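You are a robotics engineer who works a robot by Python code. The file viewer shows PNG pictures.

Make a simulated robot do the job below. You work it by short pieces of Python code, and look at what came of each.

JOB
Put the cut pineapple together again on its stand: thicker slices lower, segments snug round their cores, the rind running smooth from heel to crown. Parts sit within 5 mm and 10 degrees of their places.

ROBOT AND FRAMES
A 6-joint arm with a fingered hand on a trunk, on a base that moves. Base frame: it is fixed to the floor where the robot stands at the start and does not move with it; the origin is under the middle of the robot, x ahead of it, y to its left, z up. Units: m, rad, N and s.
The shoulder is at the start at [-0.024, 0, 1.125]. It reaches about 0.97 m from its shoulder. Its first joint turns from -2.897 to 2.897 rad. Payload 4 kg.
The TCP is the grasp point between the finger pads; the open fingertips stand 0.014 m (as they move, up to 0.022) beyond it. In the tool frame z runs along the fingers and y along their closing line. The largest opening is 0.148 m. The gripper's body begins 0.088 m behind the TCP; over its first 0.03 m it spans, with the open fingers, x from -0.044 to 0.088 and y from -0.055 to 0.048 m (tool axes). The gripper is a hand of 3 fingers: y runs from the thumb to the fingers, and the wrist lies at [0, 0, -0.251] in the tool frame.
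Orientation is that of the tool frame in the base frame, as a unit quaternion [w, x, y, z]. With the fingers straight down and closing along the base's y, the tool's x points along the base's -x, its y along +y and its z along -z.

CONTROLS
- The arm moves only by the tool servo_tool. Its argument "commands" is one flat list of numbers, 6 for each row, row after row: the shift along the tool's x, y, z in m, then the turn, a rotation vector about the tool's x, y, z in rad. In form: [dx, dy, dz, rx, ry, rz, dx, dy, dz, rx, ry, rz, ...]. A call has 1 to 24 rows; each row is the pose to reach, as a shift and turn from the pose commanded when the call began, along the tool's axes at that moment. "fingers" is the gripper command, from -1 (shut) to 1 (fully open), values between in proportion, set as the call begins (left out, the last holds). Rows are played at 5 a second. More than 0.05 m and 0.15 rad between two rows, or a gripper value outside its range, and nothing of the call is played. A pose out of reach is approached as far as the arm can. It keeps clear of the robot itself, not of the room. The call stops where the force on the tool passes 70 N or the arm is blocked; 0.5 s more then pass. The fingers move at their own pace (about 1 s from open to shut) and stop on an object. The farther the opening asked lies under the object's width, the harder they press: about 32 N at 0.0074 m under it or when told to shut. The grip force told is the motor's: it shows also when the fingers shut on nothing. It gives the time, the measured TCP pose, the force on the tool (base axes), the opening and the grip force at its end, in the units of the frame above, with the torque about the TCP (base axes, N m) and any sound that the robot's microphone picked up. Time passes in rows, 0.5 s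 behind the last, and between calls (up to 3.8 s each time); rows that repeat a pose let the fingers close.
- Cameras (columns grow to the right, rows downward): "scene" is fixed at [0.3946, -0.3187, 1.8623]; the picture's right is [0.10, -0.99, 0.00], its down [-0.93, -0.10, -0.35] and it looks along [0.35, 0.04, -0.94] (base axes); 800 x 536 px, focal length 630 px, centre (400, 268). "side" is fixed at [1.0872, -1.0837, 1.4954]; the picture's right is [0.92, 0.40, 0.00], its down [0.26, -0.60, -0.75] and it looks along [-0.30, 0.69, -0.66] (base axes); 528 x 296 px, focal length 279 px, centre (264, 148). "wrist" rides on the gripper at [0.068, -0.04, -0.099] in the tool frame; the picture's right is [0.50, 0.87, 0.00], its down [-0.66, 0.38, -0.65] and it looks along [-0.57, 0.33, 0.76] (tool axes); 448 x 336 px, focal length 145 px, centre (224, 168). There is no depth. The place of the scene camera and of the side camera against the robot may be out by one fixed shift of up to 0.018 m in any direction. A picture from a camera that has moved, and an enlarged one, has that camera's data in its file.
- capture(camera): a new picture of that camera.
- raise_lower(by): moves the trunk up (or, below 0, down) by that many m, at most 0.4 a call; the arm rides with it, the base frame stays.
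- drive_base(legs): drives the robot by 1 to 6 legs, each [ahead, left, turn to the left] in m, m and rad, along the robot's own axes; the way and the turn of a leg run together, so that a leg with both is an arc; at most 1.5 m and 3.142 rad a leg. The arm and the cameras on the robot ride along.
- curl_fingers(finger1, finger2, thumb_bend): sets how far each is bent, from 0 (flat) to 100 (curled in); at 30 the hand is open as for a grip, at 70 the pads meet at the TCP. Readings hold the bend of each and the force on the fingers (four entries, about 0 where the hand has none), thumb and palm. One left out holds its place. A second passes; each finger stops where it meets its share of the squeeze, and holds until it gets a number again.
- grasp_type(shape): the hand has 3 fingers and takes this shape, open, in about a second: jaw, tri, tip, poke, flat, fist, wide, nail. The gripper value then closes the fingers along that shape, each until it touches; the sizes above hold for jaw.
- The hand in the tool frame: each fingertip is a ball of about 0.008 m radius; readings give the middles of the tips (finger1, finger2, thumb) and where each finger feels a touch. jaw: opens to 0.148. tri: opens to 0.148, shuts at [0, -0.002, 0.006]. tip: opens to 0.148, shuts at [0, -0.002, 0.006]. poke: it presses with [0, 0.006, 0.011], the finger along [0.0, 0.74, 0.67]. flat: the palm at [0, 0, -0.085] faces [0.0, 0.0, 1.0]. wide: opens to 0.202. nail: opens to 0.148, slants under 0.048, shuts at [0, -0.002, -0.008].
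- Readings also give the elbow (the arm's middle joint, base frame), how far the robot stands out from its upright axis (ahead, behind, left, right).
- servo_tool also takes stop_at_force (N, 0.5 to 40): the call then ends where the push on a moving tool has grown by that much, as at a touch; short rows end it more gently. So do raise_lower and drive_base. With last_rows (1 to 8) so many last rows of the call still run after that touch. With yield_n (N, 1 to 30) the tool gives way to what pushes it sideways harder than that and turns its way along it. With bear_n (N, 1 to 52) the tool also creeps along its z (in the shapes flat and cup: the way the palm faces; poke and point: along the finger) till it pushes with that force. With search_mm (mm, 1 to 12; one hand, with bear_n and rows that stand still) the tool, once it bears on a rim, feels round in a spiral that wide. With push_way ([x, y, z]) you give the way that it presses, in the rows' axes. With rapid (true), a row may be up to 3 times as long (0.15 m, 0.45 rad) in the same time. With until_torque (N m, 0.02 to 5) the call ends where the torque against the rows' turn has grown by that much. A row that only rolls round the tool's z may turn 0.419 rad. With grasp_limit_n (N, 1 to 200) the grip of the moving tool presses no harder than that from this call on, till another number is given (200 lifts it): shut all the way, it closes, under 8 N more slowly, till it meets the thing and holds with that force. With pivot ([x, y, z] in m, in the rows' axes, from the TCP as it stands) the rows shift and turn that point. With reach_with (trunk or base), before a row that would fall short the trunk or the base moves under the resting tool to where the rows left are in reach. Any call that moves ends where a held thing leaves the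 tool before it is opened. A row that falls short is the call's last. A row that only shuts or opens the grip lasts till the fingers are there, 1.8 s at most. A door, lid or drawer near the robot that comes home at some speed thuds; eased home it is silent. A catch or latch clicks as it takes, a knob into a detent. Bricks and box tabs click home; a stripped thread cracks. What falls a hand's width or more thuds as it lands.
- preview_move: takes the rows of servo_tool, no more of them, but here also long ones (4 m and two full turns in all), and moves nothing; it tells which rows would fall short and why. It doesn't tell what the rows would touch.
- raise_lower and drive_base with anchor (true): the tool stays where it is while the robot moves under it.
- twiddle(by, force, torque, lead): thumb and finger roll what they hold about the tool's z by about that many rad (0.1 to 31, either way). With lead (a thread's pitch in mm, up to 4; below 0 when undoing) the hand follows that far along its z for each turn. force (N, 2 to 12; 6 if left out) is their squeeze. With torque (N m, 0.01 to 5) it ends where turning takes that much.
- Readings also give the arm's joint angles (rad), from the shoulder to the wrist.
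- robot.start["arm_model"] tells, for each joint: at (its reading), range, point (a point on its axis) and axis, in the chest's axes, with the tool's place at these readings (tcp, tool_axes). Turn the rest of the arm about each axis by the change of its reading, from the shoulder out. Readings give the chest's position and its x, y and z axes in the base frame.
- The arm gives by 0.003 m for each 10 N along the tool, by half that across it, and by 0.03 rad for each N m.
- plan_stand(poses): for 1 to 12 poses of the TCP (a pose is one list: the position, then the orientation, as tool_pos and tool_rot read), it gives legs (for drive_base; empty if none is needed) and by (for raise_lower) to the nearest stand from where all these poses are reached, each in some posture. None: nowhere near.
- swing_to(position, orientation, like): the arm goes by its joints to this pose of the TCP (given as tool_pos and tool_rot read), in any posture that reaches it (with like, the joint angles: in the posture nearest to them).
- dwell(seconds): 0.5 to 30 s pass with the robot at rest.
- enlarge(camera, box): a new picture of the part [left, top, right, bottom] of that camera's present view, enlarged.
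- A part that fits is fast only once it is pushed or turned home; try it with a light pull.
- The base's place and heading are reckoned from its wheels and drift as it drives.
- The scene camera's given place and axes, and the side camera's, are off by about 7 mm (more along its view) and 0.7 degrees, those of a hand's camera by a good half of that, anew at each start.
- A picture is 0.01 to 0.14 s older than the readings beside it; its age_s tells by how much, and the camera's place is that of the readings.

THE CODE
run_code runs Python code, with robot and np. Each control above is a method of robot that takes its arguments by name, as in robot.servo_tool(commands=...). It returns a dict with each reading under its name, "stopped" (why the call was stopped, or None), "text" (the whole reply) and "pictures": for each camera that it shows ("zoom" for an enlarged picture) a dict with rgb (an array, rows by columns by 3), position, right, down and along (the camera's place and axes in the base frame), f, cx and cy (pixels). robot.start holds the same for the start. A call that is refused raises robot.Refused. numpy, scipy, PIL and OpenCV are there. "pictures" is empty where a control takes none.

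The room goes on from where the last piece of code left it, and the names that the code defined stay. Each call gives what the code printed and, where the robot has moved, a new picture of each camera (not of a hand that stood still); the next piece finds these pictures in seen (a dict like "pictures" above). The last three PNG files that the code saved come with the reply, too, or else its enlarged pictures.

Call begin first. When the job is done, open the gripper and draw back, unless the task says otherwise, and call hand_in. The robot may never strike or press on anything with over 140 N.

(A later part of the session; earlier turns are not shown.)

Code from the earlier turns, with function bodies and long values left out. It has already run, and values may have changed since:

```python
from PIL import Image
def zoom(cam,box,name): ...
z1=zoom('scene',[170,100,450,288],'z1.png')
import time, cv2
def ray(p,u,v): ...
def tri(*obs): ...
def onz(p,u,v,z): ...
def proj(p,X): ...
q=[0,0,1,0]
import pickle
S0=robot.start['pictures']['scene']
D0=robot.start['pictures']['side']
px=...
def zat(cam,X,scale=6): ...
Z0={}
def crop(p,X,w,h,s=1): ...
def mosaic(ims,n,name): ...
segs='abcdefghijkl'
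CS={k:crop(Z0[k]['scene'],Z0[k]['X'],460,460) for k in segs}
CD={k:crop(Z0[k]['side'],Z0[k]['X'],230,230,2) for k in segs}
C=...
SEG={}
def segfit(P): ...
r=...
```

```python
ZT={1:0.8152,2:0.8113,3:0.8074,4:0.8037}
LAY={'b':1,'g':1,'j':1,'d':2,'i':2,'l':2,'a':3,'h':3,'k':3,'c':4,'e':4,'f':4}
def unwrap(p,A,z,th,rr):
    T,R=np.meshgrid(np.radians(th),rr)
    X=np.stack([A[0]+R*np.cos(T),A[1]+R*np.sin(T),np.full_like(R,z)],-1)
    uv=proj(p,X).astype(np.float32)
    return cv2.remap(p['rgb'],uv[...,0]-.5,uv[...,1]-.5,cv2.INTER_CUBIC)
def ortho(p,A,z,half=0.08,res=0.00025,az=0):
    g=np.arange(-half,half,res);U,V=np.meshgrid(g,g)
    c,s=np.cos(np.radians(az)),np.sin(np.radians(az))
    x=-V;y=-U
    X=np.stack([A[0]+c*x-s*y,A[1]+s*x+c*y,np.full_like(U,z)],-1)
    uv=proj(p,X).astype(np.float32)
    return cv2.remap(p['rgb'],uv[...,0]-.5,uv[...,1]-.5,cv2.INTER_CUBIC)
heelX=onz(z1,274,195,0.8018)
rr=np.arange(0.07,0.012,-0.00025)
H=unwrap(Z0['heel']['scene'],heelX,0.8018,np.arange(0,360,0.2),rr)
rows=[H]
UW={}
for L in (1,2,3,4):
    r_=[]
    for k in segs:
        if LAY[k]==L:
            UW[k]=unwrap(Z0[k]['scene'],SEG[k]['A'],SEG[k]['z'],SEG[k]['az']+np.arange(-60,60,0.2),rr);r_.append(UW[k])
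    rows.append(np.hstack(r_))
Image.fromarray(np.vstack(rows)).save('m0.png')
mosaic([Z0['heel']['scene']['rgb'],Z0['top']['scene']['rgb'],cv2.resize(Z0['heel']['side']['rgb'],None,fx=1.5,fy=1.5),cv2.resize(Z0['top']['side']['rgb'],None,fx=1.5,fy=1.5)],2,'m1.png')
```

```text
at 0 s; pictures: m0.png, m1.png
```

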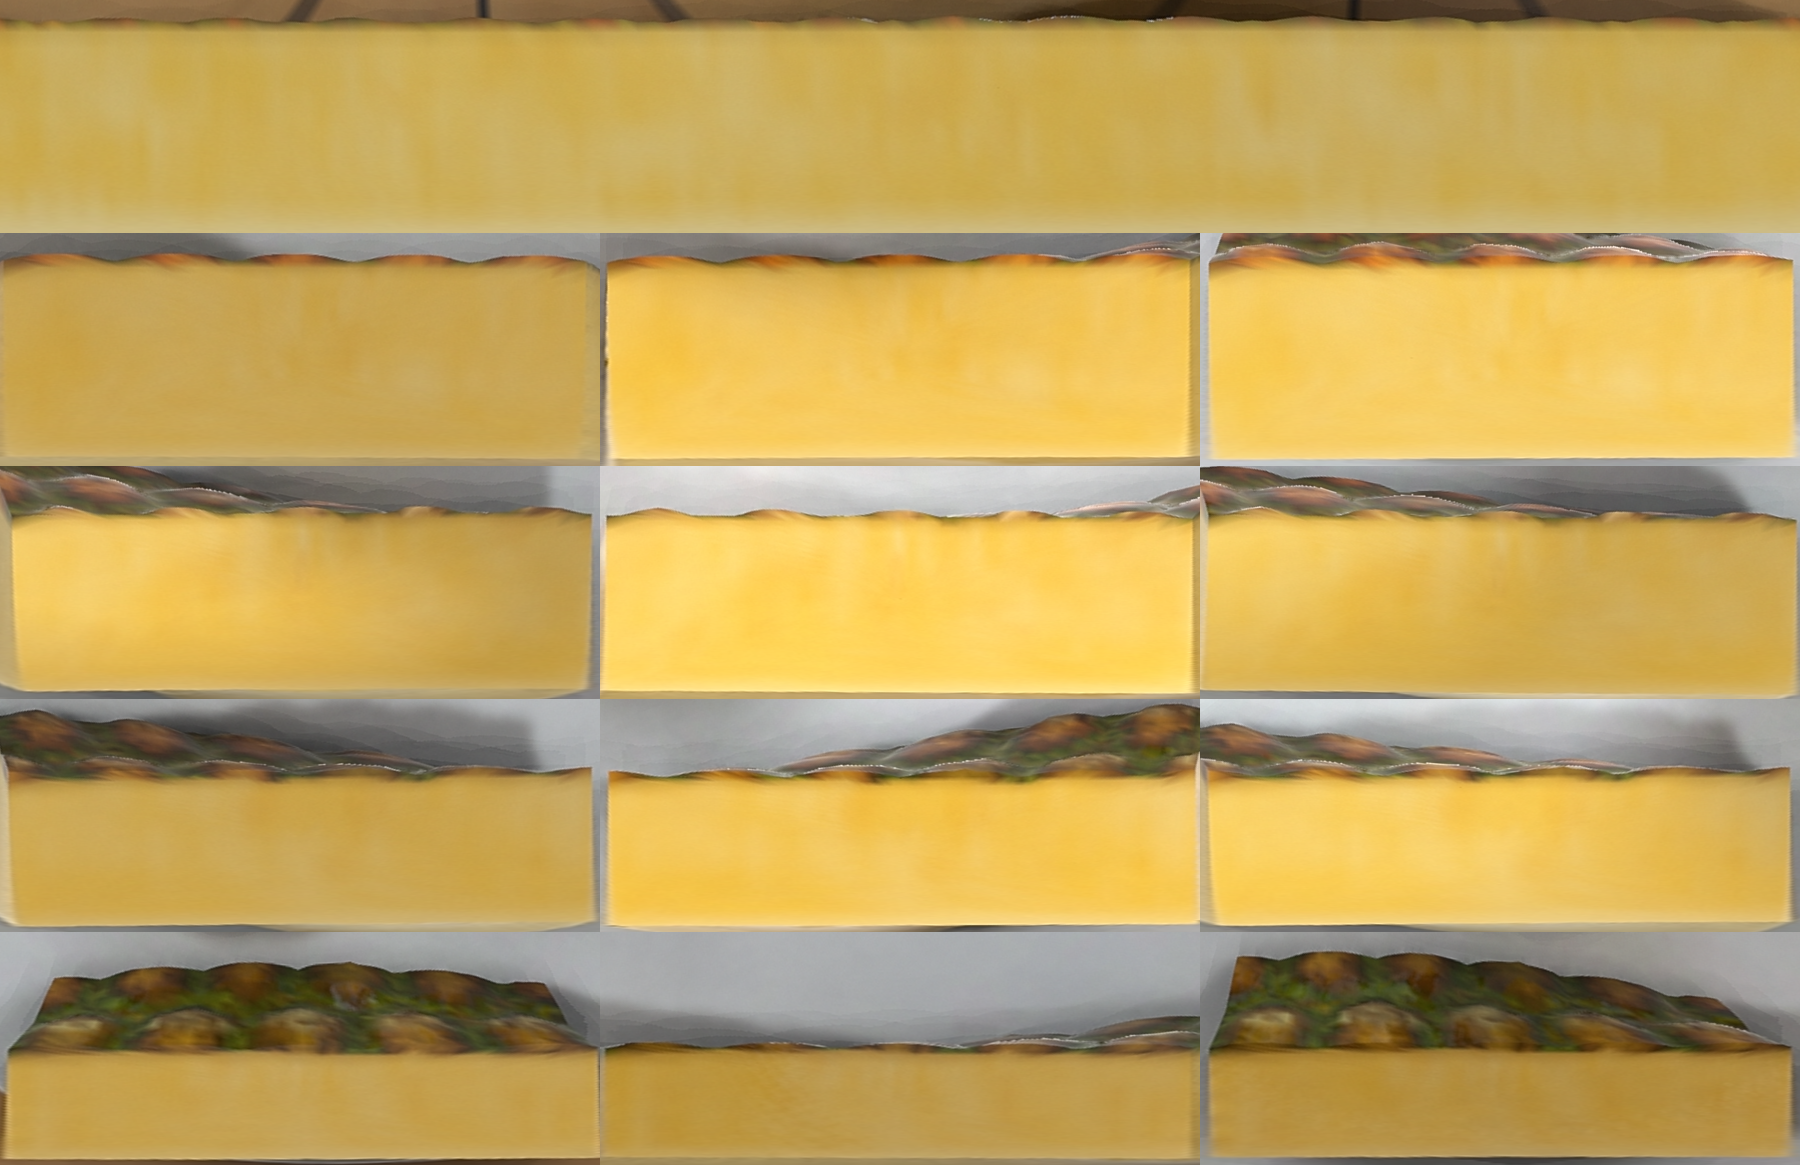

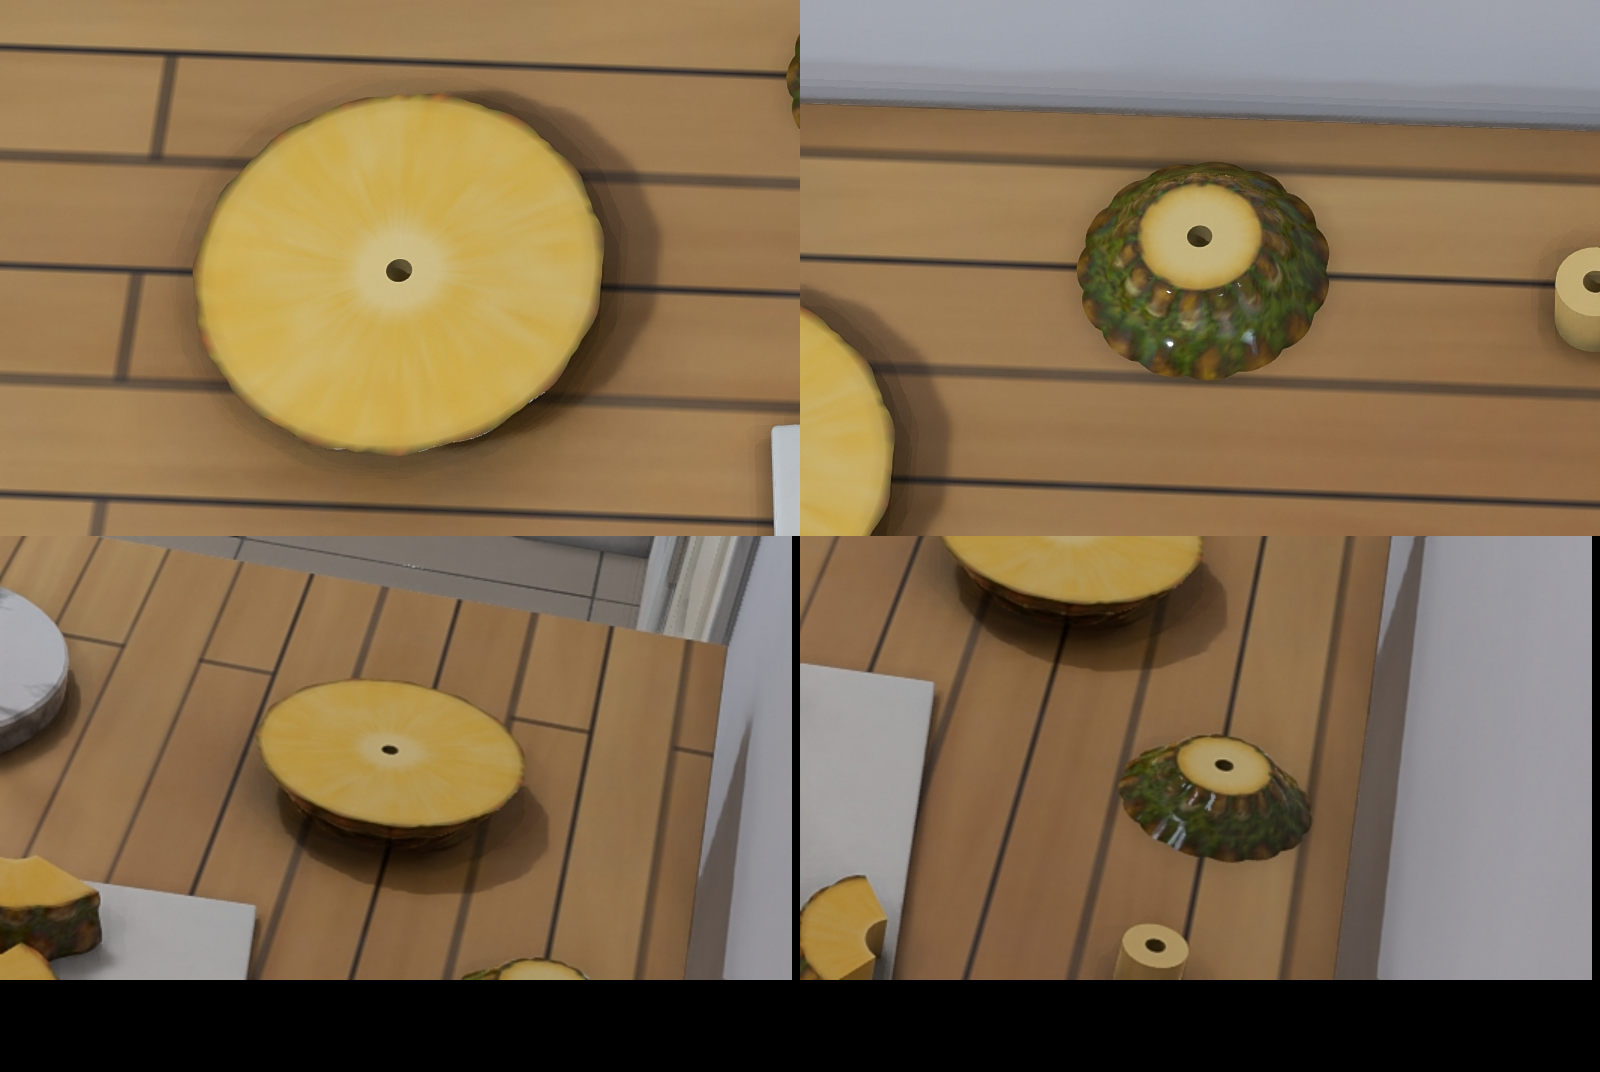

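```python
from scipy.spatial.transform import Rotation as Rot
from scipy.optimize import least_squares
AM=robot.start['arm_model']
def q2R(q):return Rot.from_quat([q[1],q[2],q[3],q[0]]).as_matrix()
def R2q(R):
    q=Rot.from_matrix(R).as_quat();return [float(q[3]),float(q[0]),float(q[1]),float(q[2])]
def rv(v):return Rot.from_rotvec(v).as_matrix()
Rz=lambda a:rv([0,0,np.radians(a)])
Ry=lambda a:rv([0,np.radians(a),0])
Rx=lambda a:rv([np.radians(a),0,0])
RD=np.diag([-1.,1,-1])
def fk(q,cp,cA):
    R=np.eye(3);t=np.zeros(3);pts=[]
    for i in range(7):
        a=np.array(AM['axis'][i]);p=np.array(AM['point'][i]);pts.append(R@p+t)
        if i==2:continue
        Ri=rv(a/np.linalg.norm(a)*(q[i]-AM['at'][i]))
        t=t+R@(p-Ri@p);R=R@Ri
    Cc=np.array(cA).T
    return np.array(cp)+Cc@(R@np.array(AM['tcp'])+t),Cc@R@np.array(AM['tool_axes']).T,np.array(cp)+np.array(pts)@Cc.T
s=robot.start
print(fk(s['joint angles'],s['chest position'],s['chest axes']))
for nm,(u,v) in dict(FL=(119,410),FR=(799,438),BL=(177,105),BR=(799,126),Bm=(500,115)).items():print(nm,onz(S0,u,v,0.777))
p=Z0['top']['scene']
print(onz(p,0,103,0.777),onz(p,799,130,0.777))
for tilt in (0,15,30,45,60):
  for name,P in dict(heel=[0.966,0,0.80],top=[1.069,-0.151,0.79],coreA=[1.064,-0.282,0.79],crown=[1.07,-0.54,0.82],c=[0.95,-0.33,0.79],f=[0.97,-0.65,0.79],b=[0.86,-0.29,0.79]).items():
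    r=robot.plan_stand(poses=[P+R2q(Ry(-tilt)@RD)])
    print(tilt,name,r['legs'],r['by'])
```

```text
(array([ 0.3011, -0.2373,  1.0534]), array([[-1.    ,  0.0008, -0.    ],
       [ 0.0008,  1.    ,  0.0014],
       [ 0.    ,  0.0013, -1.    ]]), array([[-0.0472, -0.0002,  0.9594],
       [-0.0251, -0.0002,  1.1254],
       [-0.0031, -0.006 ,  1.2354],
       [ 0.0772, -0.0427,  1.4851],
       [ 0.1623, -0.1135,  1.4475],
       [ 0.3011, -0.2376,  1.3041],
       [ 0.3011, -0.2375,  1.2341]]))
FL [0.4944 0.1712 0.777 ]
FR [ 0.5678 -0.9708  0.777 ]
BL [1.1056 0.2129 0.777 ]
BR [ 1.187  -1.0421  0.777 ]
Bm [ 1.1503 -0.443   0.777 ]
[ 1.1201 -0.006   0.777 ] [ 1.1377 -0.2765  0.777 ]
0 heel [[0.675, 0.45, 0.0]] 0.0
0 top [[0.75, 0.45, 0.0], [0.0, 0.0, 0.524]] 0.0
0 coreA None None
0 crown None None
0 c None None
0 f None None
0 b [[0.225, -0.225, 0.0]] 0.0
15 heel [[0.6, 0.45, 0.0]] 0.0
15 top [[0.75, 0.45, 0.0]] 0.0
15 coreA None None
15 crown None None
15 c [[0.225, -0.225, 0.0], [0.0, 0.0, 1.047]] 0.0
15 f [[0.225, -0.525, 0.0], [0.0, 0.0, 1.571]] -0.1
15 b [[0.225, -0.225, 0.0]] 0.0
30 heel [[0.525, 0.45, 0.0]] 0.0
30 top [[0.75, 0.45, 0.0]] 0.0
30 coreA None None
30 crown None None
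30 c [[0.225, -0.3, 0.0]] 0.0
30 f [[0.225, -0.6, 0.0]] 0.0
30 b [[0.225, -0.15, 0.0]] 0.0
45 heel [[0.225, 0.0, 0.0]] -0.2
45 top [[0.75, 0.45, 0.0]] -0.1
45 coreA [[0.225, -0.3, 0.0], [0.0, 0.0, -0.524]] -0.2
45 crown [[0.225, -0.45, 0.0], [0.0, 0.0, 1.571]] -0.1
45 c [[0.225, -0.225, 0.0]] -0.2
45 f [[0.225, -0.6, 0.0]] -0.2
45 b [[0.225, -0.075, 0.0]] 0.0
60 heel [[0.225, 0.0, 0.0]] 0.0
60 top [[0.225, -0.15, 0.0]] -0.2
60 coreA [[0.225, -0.225, 0.0]] -0.2
60 crown [[0.225, -0.45, 0.0]] -0.2
60 c [[0.225, -0.225, 0.0]] 0.0
60 f [[0.225, -0.525, 0.0]] -0.2
60 b [[0.15, -0.15, 0.0]] 0.0
at 0 s; pictures: scene, wrist, side
```

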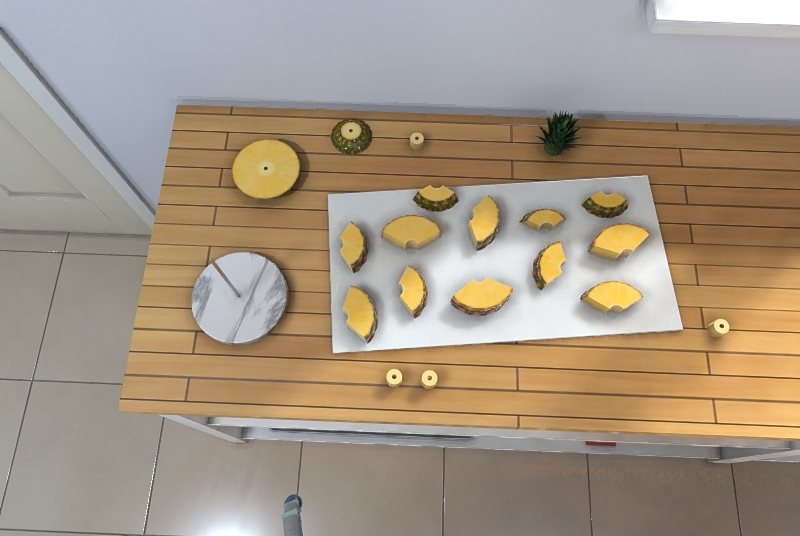

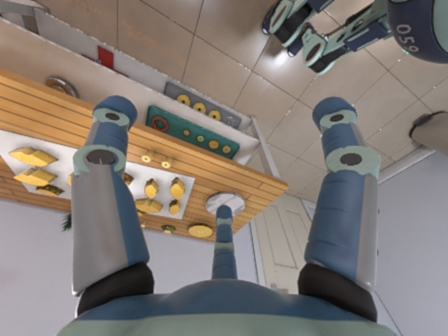

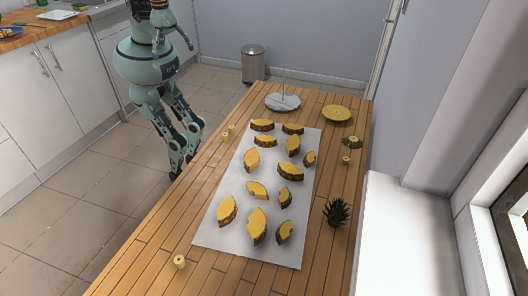

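```python
zr=zoom('side',[70,0,270,112],'z1.png')
zr2=zoom('side',[90,80,270,190],'z2.png')
_=zoom('wrist',[224,0,448,168],'z3.png')
for X in ([0,0,0],[0,0,0.8],[0,0.358,0.8],[0,0.358,0],[0,0,1.0],[0,0.358,1.2]):print(X,proj(zr,X),proj(zr2,X))
```

```text
[0, 0, 0] [309.9311 459.5001] [283.8096 253.1339]
[0, 0, 0.8] [240.7129 192.6536] [213.2495 -18.886 ]
[0, 0.358, 0.8] [337.618  131.0157] [312.0334 -81.7188]
[0, 0.358, 0] [377.3476 383.2228] [352.5332 175.3779]
[0, 0, 1.0] [215.3136  94.7356] [ 187.3578 -118.7023]
[0, 0.358, 1.2] [307.4579 -60.4433] [ 281.2885 -276.8897]
at 0 s; pictures: z1.png, z2.png, z3.png
```

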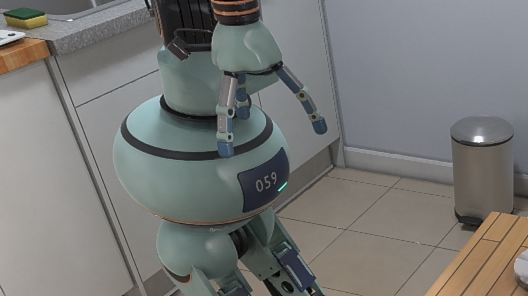

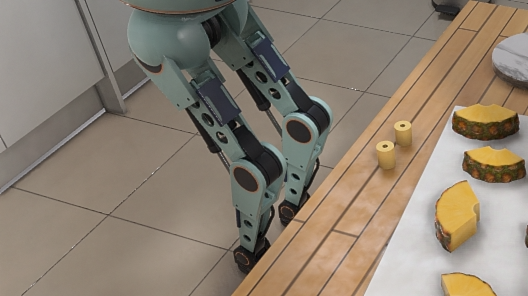

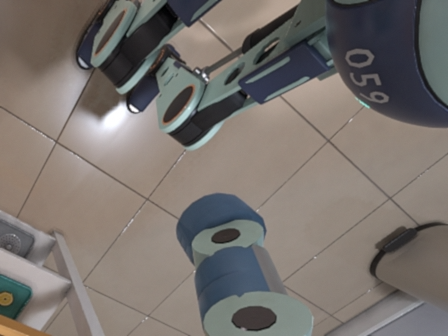

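```python
ST=dict(robot.start)
def upd(r):
    for k,v in r.items():
        if k not in('pictures',):ST[k]=v
    if r.get('stopped'):print('STOPPED:',r['stopped'])
    for k in r:
        if 'sound' in k.lower() or 'hear' in k.lower():print('SOUND',k,r[k])
    return r
def pose():return np.array(ST['tool_pos']),q2R(ST['tool_rot'])
def show():
    p,R=pose();print('t',ST['time_s'],'p',p,'z',R[:,2],'y',R[:,1],'F',ST['wrist_force'],'w',ST['width'],'gf',ST['gripper_force'],'bend',ST['bend'],'q',ST['joint angles'])
def mkrows(way,step=0.03,astep=0.12):
    p0,R0=pose();rows=[];pp,Rp=p0,R0
    for p,R in way:
        p=np.array(p,float);w=Rot.from_matrix(Rp.T@R).as_rotvec()
        n=max(1,int(np.ceil(max(np.linalg.norm(p-pp)/step,np.linalg.norm(w)/astep)-1e-9)))
        for i in range(1,n+1):
            rows.append((pp+(p-pp)*i/n,Rp@rv(w*i/n)))
        pp,Rp=p,R
    return rows
def rel(rows,p0,R0):
    return [float(x) for p,R in rows for x in np.r_[R0.T@(p-p0),Rot.from_matrix(R0.T@R).as_rotvec()]]
def go(p,R=None,step=0.03,astep=0.12,hold=0,**kw):
    p0,R0=pose()
    if R is None:R=R0
    rows=mkrows([(p,R)],step,astep);rows+= [rows[-1]]*hold
    while rows:
        ch=rows[:24];rows=rows[24:]
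        r=upd(robot.servo_tool(commands=rel(ch,p0,R0),**kw))
        if r['stopped']:break
        p0,R0=ch[-1]
    return r
def prev(p,R):
    p0,R0=pose();rows=mkrows([(p,R)],0.05,0.15)
    if len(rows)>24:rows=[rows[int(i)] for i in np.linspace(0,len(rows)-1,24)]
    return robot.preview_move(commands=rel(rows,p0,R0))['text']
for u,v,y in((246,178,-0.1),(300,130,0.1)):
    o,d=ray(zr2,u,v);print('knee',o+d*(y-o[1])/d[1])
print('leg foot',onz(S0,245,443,0),onz(S0,720,462,0))
r=upd(robot.drive_base(legs=[[0.2,-0.25,0]]));print(r['text'])
```

```text
knee [ 0.0445 -0.1     0.365 ]
knee [0.0571 0.1    0.3692]
leg foot [0.5125 0.1394 0.    ] [ 0.6014 -1.2076  0.    ]
time_s: 2.9
tool_pos: [0.5035, -0.4859, 1.0547]
tool_rot: [0.0, 0.001, 1.0, -0.001]
wrist_force: [-0.2, 0.0, -0.7]
ft_torque: [-0.02, -0.03, 0.02]
width: 0.1479
gripper_force: 0.0
shape: jaw
bend: [30.0, 30.0, 30.0]
finger forces: [0.0, 0.0, 0.1, 0.0, 0.0, 0.1]
fingertips: [[0.0714, 0.0412, 0.006], [-0.0708, 0.0405, 0.0056], [0.0001, -0.0824, 0.0059]]
joint angles: [0.67, 0.082, 0.0, 2.044, 0.105, 0.915, -2.302]
elbow: [0.2795, -0.2928, 1.4857]
trunk travel left (down, up): [-0.275, 0.042]
robot x, y, heading: [0.198, -0.2468, -0.001]
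stands out: [0.384, 0.278, 0.359, 0.328]
chest position: [0.1477, -0.2478, 1.1301]
chest axes: [[0.9912, -0.002, -0.132], [0.0019, 1.0, -0.0007], [0.132, 0.0004, 0.9912]]
at 3 s; pictures: scene, wrist, side
```

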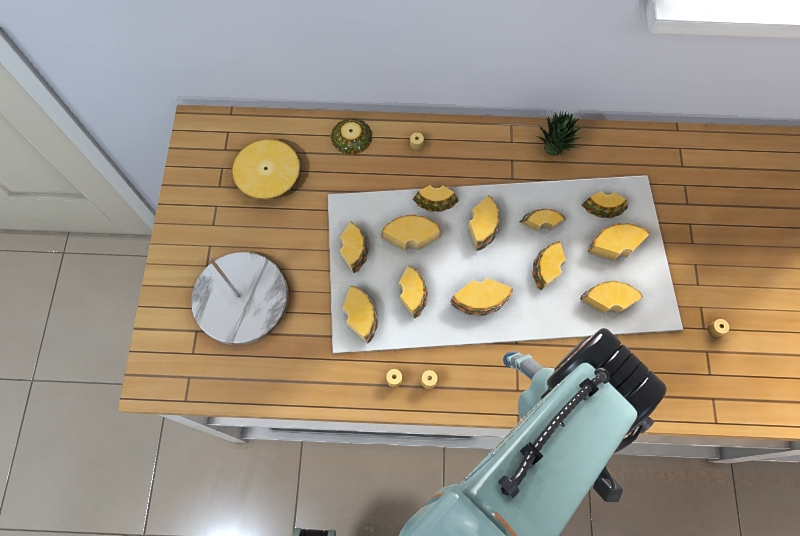

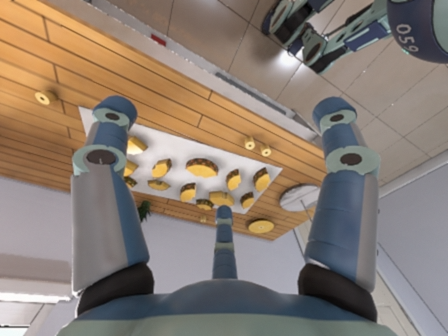

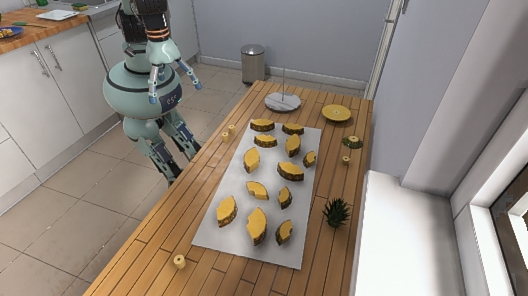

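```python
LMpx=[(226,140),(220,178),(215,215),(208,256),(194,342),(187,388),(512,133),(513,170),(517,378),(680,157),(686,195),(691,233),(696,275),(703,318),(709,363),(715,411)]
ZTAB=0.777
LM=[onz(S0,u,v,ZTAB) for u,v in LMpx]
def gray(a):
    g=cv2.cvtColor(a,cv2.COLOR_RGB2GRAY).astype(np.float32)
    g=np.log(g+5);return cv2.GaussianBlur(g,(0,0),1.5)-cv2.GaussianBlur(g,(0,0),10)
def ncam(p,X):
    X=np.asarray(X)-p['position'];return np.array([X@p['right'],X@p['down']])/(X@p['along'])
REF=[];OBS=[]
def camT(p):
    R=np.array([p['right'],p['down'],p['along']]).T;U,_,V=np.linalg.svd(R);return np.array(p['position']),U@V
RES=0.00025
for i,X in enumerate(LM):
    p=zat('scene',X);REF.append(ortho(p,X,ZTAB,0.026,RES));OBS.append(('scene',camT(p),i,ncam(p,X)))
def match(p,i,X,win=0.02):
    o=ortho(p,X,X[2],0.026+win,RES)
    m=cv2.matchTemplate(gray(o),gray(REF[i]),cv2.TM_CCOEFF_NORMED)
    _,s,_,(u,v)=cv2.minMaxLoc(m);n=int(round(win/RES))
    return np.array([X[0]-(v-n)*RES,X[1]-(u-n)*RES,X[2]]),s,o
ims=[]
for i,X in enumerate(LM):
    p=zat('side',X);Y,s,o=match(p,i,X,0.012);print(i,X,Y-X,round(s,2));ims.append(o)
    if s>0.6:OBS.append(('side',camT(p),i,ncam(p,Y)))
mosaic(REF,8,'m0.png');mosaic(ims,8,'m1.png')
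```

```text
0 [1.0348 0.097  0.777 ] [ 0.0008 -0.0015  0.    ] 0.95
1 [0.9495 0.0915 0.777 ] [0.0002 0.012  0.    ] 0.62
2 [0.8704 0.0847 0.777 ] [ 0.0012 -0.0008  0.    ] 0.98
3 [0.7865 0.0803 0.777 ] [ 0.0012 -0.0003  0.    ] 0.58
4 [0.6236 0.0704 0.777 ] [0.0015 0.0008 0.    ] 0.72
5 [0.5429 0.0647 0.777 ] [0.0015 0.001  0.    ] 0.97
6 [ 1.1104 -0.469   0.777 ] [ 0.005  -0.0015  0.    ] 0.29
7 [ 1.0266 -0.4745  0.777 ] [ 0.     -0.0015  0.    ] 0.8
8 [ 0.6193 -0.4983  0.777 ] [ 0.0015 -0.0005  0.    ] 0.45
9 [ 1.09   -0.8005  0.777 ] [-0.0017  0.012   0.    ] 0.11
10 [ 1.0066 -0.8078  0.777 ] [-0.0012  0.012   0.    ] 0.25
11 [ 0.927  -0.8128  0.777 ] [ 0.     -0.0002  0.    ] 0.92
12 [ 0.843  -0.8171  0.777 ] [ 0.0005 -0.0008  0.    ] 0.99
13 [ 0.7616 -0.8246  0.777 ] [ 0.001  -0.0005  0.    ] 0.78
14 [ 0.6804 -0.8298  0.777 ] [ 0.0012 -0.0002  0.    ] 0.99
15 [ 0.5981 -0.8344  0.777 ] [0.0015 0.     0.    ] 0.99
at 3 s; pictures: m0.png
```

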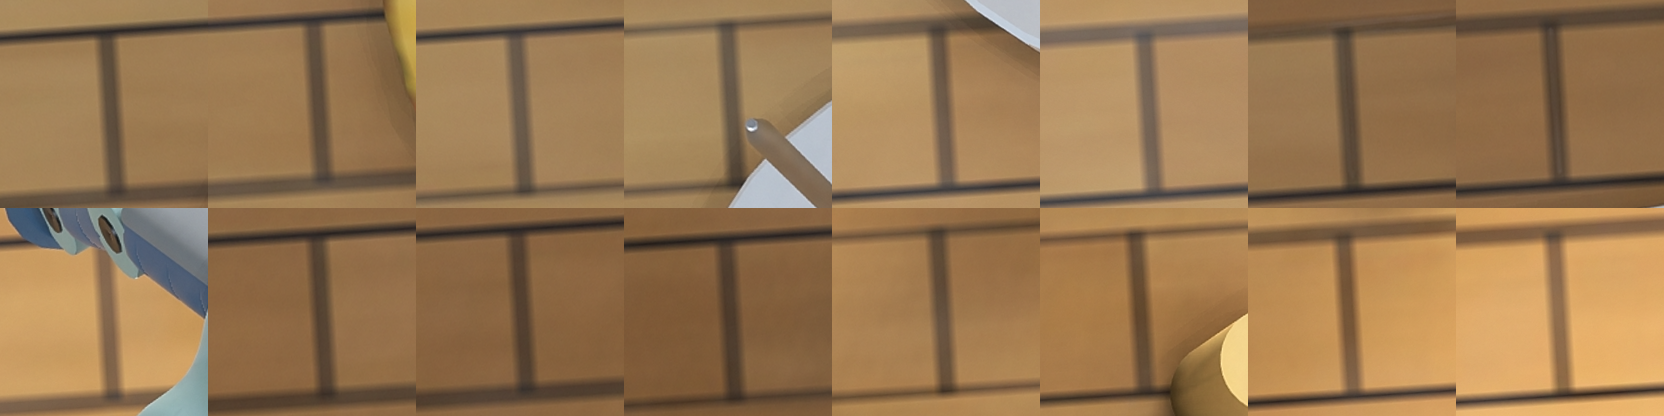

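```python
OBS=[o for o in OBS if not(o[0]=='side' and o[2] in(1,3))]
r=go([0.60,-0.55,0.93],RD);show()
print(ST['stands out'],ST['chest position'])
def wz(X,w0=None,scale=6):
    if w0 is None:w0=robot.capture(camera='wrist')['pictures']['wrist']
    if (np.asarray(X)-w0['position'])@w0['along']<0.03:return None
    u,v=proj(w0,X);w=448/scale/2;h=336/scale/2
    if not(5<u<443 and 5<v<331):return None
    u=min(max(u,w),448-w);v=min(max(v,h),336-h)
    return robot.enlarge(camera='wrist',box=[float(u-w),float(v-h),float(u+w),float(v+h)])['pictures']['zoom']
p,R=pose()
a=zat('side',p+[0,0,0.06],4);b=zat('scene',p+[0,0,0.0],3)
Image.fromarray(a['rgb']).resize((1056,592)).save('z1.png')
w0=robot.capture(camera='wrist')['pictures']['wrist']
ims=[]
for i,X in enumerate(LM):
    z=wz(X,w0,4)
    if z is None:continue
    Y,s,o=match(z,i,X,0.025);print(i,Y-X,round(s,2));ims.append(o)
mosaic(ims,5,'m0.png')
```

```text
t 4.5 p [ 0.5992 -0.5506  0.9296] z [-0.002  0.    -1.   ] y [ 0.002  1.    -0.   ] F [-0.3, -0.3, 0.3] w 0.1479 gf 0.1 bend [30.0, 30.0, 30.0] q [0.632, 0.531, 0.0, 1.742, 0.113, 0.768, -2.279]
[0.481, 0.278, 0.358, 0.392] [0.1483, -0.2477, 1.1294]
0 [0.009  0.0142 0.    ] 0.58
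1 [-0.0038  0.0112  0.    ] 0.08
2 [-0.025  -0.0175  0.    ] 0.34
3 [0.0175 0.0045 0.    ] 0.12
4 [-0.011  -0.0008  0.    ] 0.74
5 [-0.0078  0.0132  0.    ] 0.71
6 [0.007 0.025 0.   ] 0.59
7 [0.0095 0.025  0.    ] 0.67
8 [-0.0105 -0.0062  0.    ] 0.38
9 [ 0.0103 -0.025   0.    ] 0.45
10 [ 0.0132 -0.025   0.    ] 0.63
11 [-0.0235 -0.025   0.    ] 0.79
12 [ 0.02  -0.025  0.   ] 0.79
13 [-0.0172  0.0095  0.    ] 0.67
14 [-0.0142  0.025   0.    ] 0.67
at 4 s; pictures: scene, wrist, side, z1.png
```

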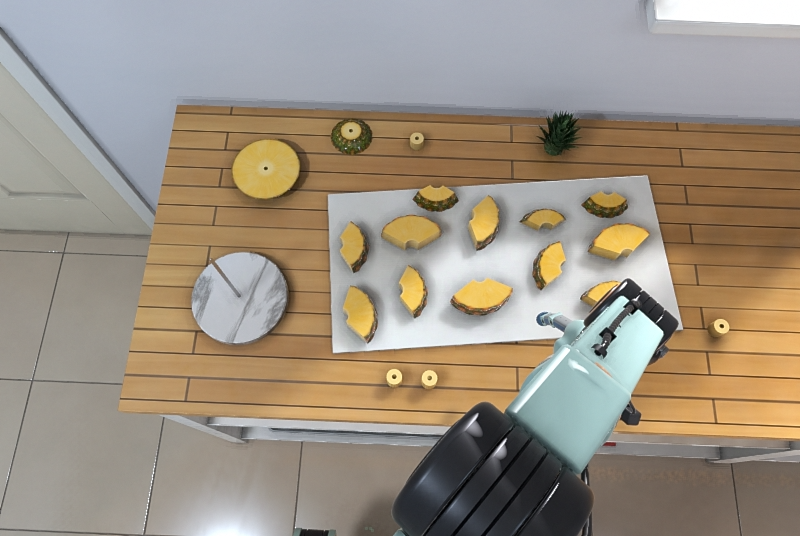

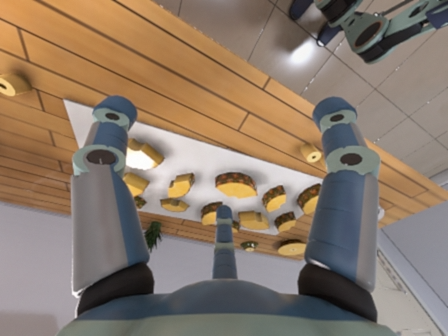

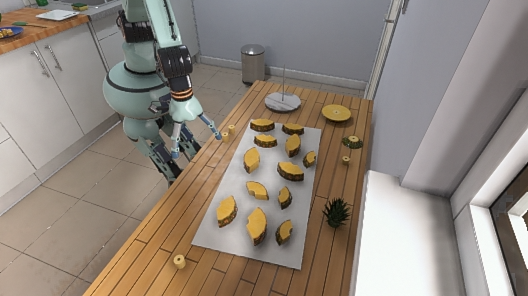

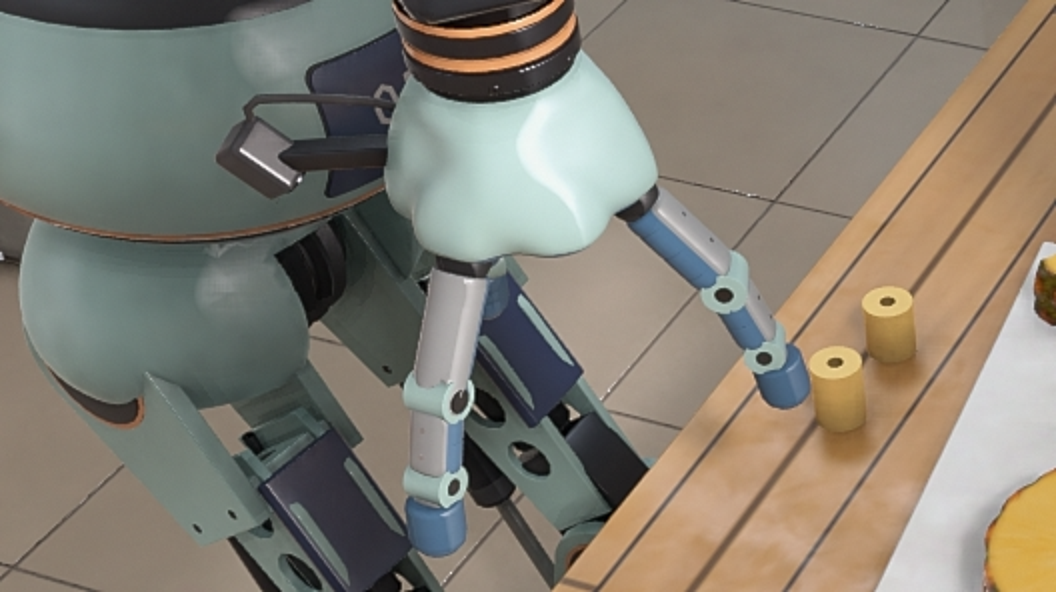

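```python
def wfull(s=3):
    w0=robot.capture(camera='wrist')['pictures']['wrist']
    out=np.zeros((336*s,448*s,3),np.uint8);q=dict(w0);q['f']=w0['f']*s;q['cx']=224*s;q['cy']=168*s
    for i in range(s):
        for j in range(s):
            z=robot.enlarge(camera='wrist',box=[448*j/s,336*i/s,448*(j+1)/s,336*(i+1)/s])['pictures']['zoom']
            k=z['f']/q['f']
            M=np.array([[k,0,z['cx']-.5+k*(448*j+.5-q['cx'])],[0,k,z['cy']-.5+k*(336*i+.5-q['cy'])]])
            out[336*i:336*(i+1),448*j:448*(j+1)]=cv2.warpAffine(z['rgb'],M,(448,336),flags=cv2.INTER_LINEAR|cv2.WARP_INVERSE_MAP,borderMode=cv2.BORDER_REPLICATE)
    q['rgb']=out;return q
def mark(p,pts,name=None,col=(255,0,0),im=None,r=3):
    im=p['rgb'].copy() if im is None else im
    for X in pts:
        if (np.asarray(X)-p['position'])@p['along']<0.01:continue
        u,v=proj(p,X)
        if abs(u)<1e4 and abs(v)<1e4:cv2.circle(im,(int((u-.5)*16),int((v-.5)*16)),int(r*16),col,1,cv2.LINE_AA,4)
    if name:Image.fromarray(im).save(name)
    return im
t=time.time();W1=wfull(4);print(time.time()-t)
pts=[P for k in segs for P in SEG[k]['P']]+LM+[[0.5974,-0.347,0.8115],[0.7415,-0.844,0.8028],[0.7354,-0.7855,0.7797]]
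p,R=pose()
im=mark(W1,pts);mark(W1,[p+R@np.array(f) for f in ST['fingertips']],'m0.png',(0,255,0),im);
```

```text
6.6522722244262695
at 4 s; pictures: m0.png
```

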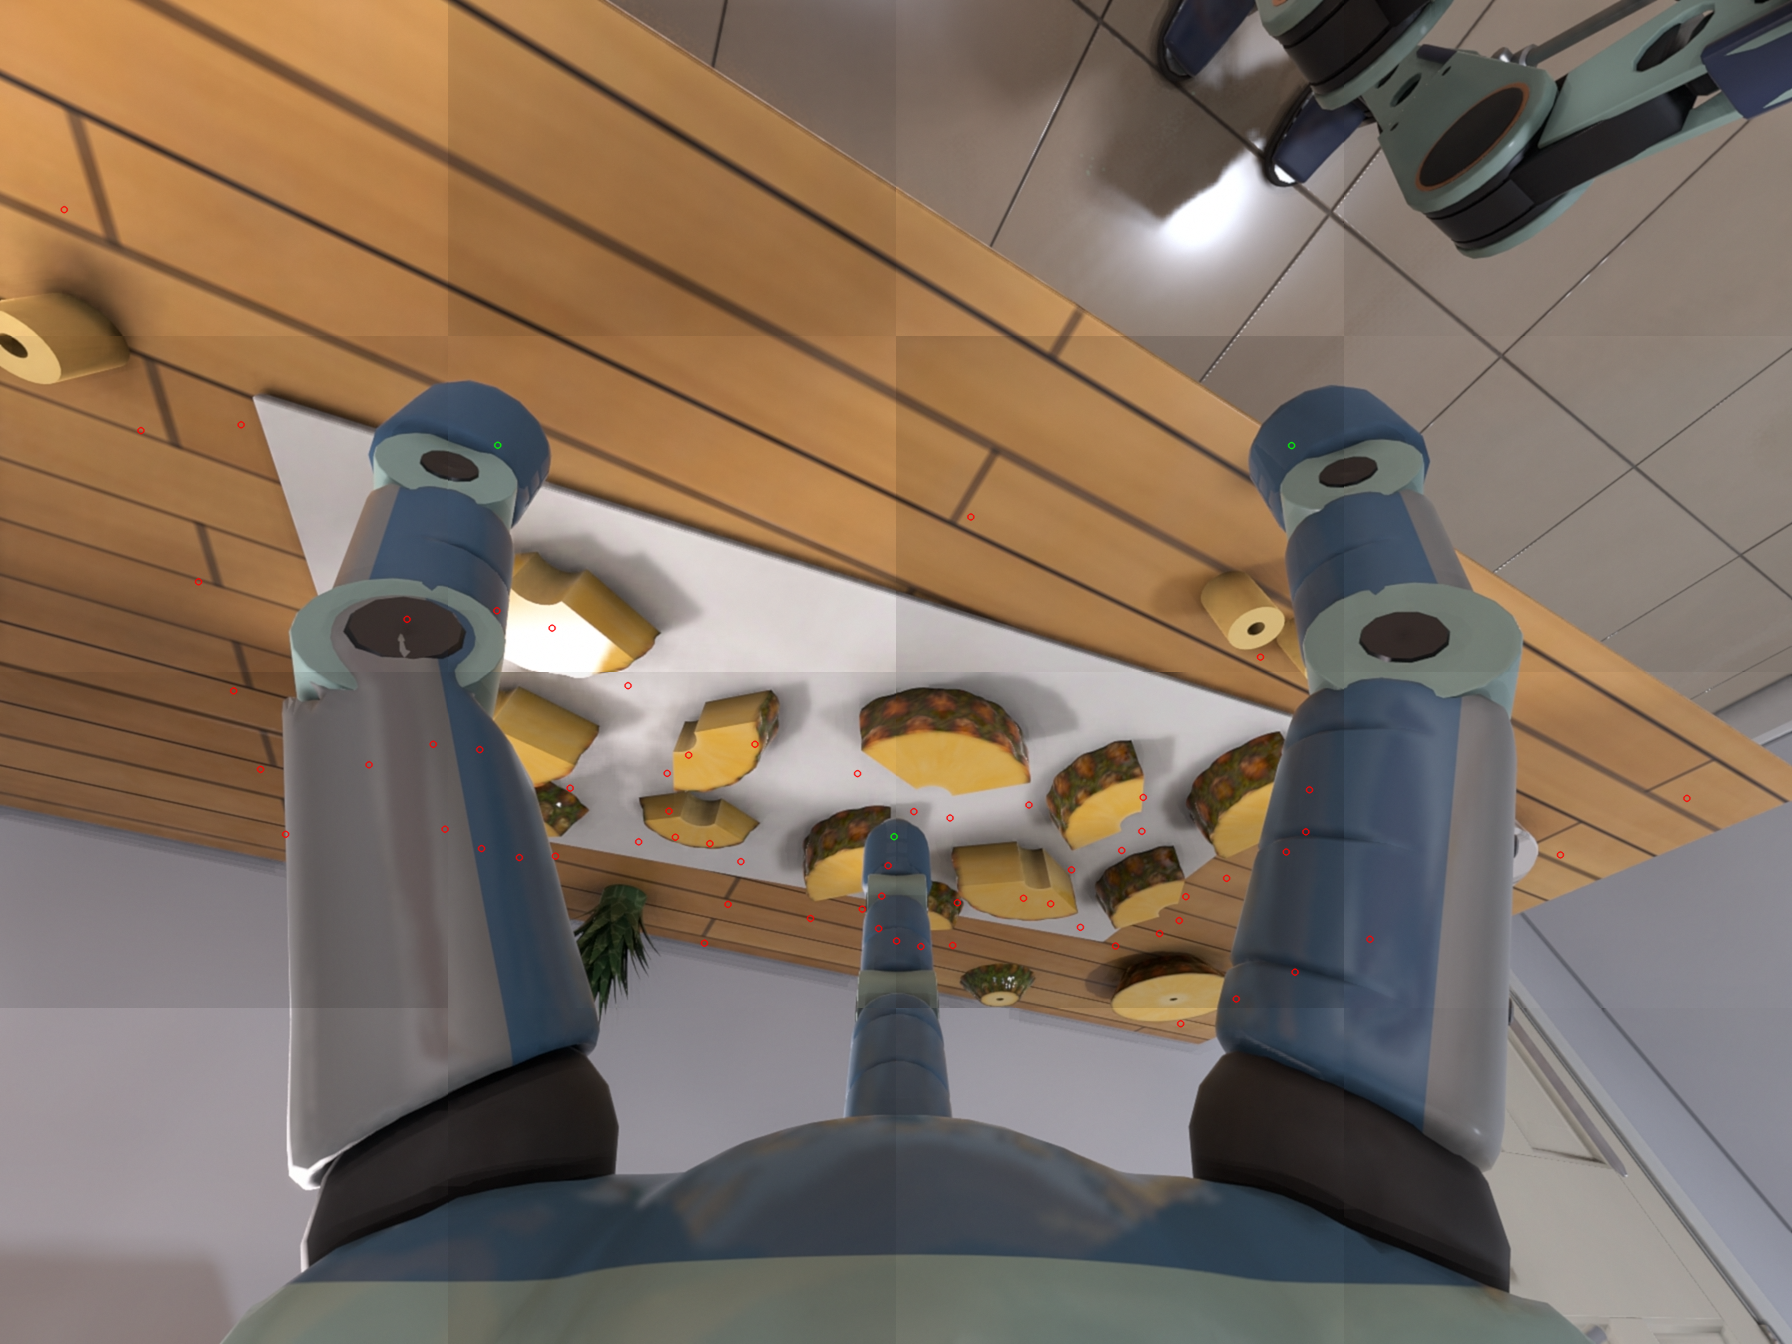

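```python
man=[(LM[14],92,180),(LM[13],165,403),(LM[12],210,555),(LM[11],242,667),(LM[10],270,749),(LM[8],975,488),(LM[7],733,887),(LM[6],708,926),(LM[5],1682,775),(LM[4],1555,831),
([0.7354,-0.7855,0.7810],254,398),([0.5974,-0.347,0.8115],1256,628),([0.7415,-0.844,0.8028],13,346),([0.9662,-0.0008,0.8018],1173,999),([1.0691,-0.1509,0.797],999,999),
(SEG['j']['P'][3],861,746),(SEG['j']['P'][2],917,789),(SEG['j']['P'][1],950,795),(SEG['j']['P'][0],1030,781)]
c0=np.array([0.75,-0.4,0.78])
def f(x):
    return np.concatenate([proj(W1,c0+rv(x[3:])@(np.array(X)-c0)+x[:3])-[u,v] for X,u,v in man])
s=least_squares(f,np.zeros(6));print(s.x,np.round(s.fun,1))
```

```text
[-0.0075 -0.0024 -0.0131  0.0006 -0.0049  0.0007] [-1.1  0.6 -4.9 -0.5  3.1  1.1  3.2  0.7 -0.  -0.5 -2.4  1.  -1.6  0.5 -0.4  1.9 -2.6  0.8  0.5  3.5  2.1 -0.9  1.1 -0.9 -0.  -1.   1.6 -1.   2.2
 -0.   0.   1.4 -0.6 -2.2  2.1 -1.7 -0.  -1.3]
at 4 s; pictures: none, as the robot has not moved
```

```python
VIEWS=[(W1,pose())]
def goyaw(p,psi,psi0,tilt=None,**kw):
    p0,R0=pose();n=int(np.ceil(abs(psi-psi0)/100)) or 1
    for i in range(1,n+1):
        r=go(p0+(np.array(p)-p0)*i/n,Rz(psi0+(psi-psi0)*i/n)@RD,astep=0.14,**kw)
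        if r['stopped']:break
    return r
psi0=0
for P,psi in [((0.68,-0.70,0.88),-110),((0.66,-0.72,0.87),-200),((0.64,-0.44,0.87),-160),((0.60,-0.16,0.89),-280)]:
    goyaw(P,psi,psi0);psi0=psi;show();VIEWS.append((wfull(3),pose()))
mosaic([cv2.resize(v[0]['rgb'],(672,504),interpolation=cv2.INTER_AREA) for v in VIEWS[1:]],2,'m0.png')
print(ST['stands out'])
```

```text
t 8.1 p [ 0.6797 -0.699   0.8806] z [-0.0041  0.0093 -0.9999] y [ 0.9385 -0.3453 -0.0071] F [0.7, 0.1, -0.2] w 0.1479 gf 0.1 bend [30.0, 30.0, 30.0] q [0.737, 1.012, 0.0, 0.942, 0.105, 1.1, -0.429]
t 10.8 p [ 0.6589 -0.7217  0.8701] z [ 0.0059 -0.001  -1.    ] y [-0.3389 -0.9408 -0.001 ] F [-0.1, 0.7, 0.0] w 0.1479 gf 0.0 bend [30.0, 30.0, 30.0] q [0.778, 1.021, 0.0, 0.967, 0.11, 1.056, 1.089]
t 13.1 p [ 0.6398 -0.4403  0.8693] z [-0.0002 -0.0102 -0.9999] y [ 0.3445 -0.9388  0.0095] F [0.3, 0.4, 0.7] w 0.1479 gf 0.0 bend [30.0, 30.0, 30.0] q [0.391, 0.592, 0.0, 1.829, 0.075, 0.597, 0.768]
t 16.8 p [ 0.6081 -0.2131  0.8845] z [ 0.0007  0.0072 -1.    ] y [-0.9784 -0.2067 -0.0021] F [0.5, -0.6, 0.4] w 0.1479 gf 0.0 bend [30.0, 30.0, 30.0] q [-0.082, 0.433, 0.0, 2.079, -0.007, 0.497, 3.018]
[0.496, 0.278, 0.358, 0.26]
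at 17 s; pictures: scene, wrist, side, m0.png
```

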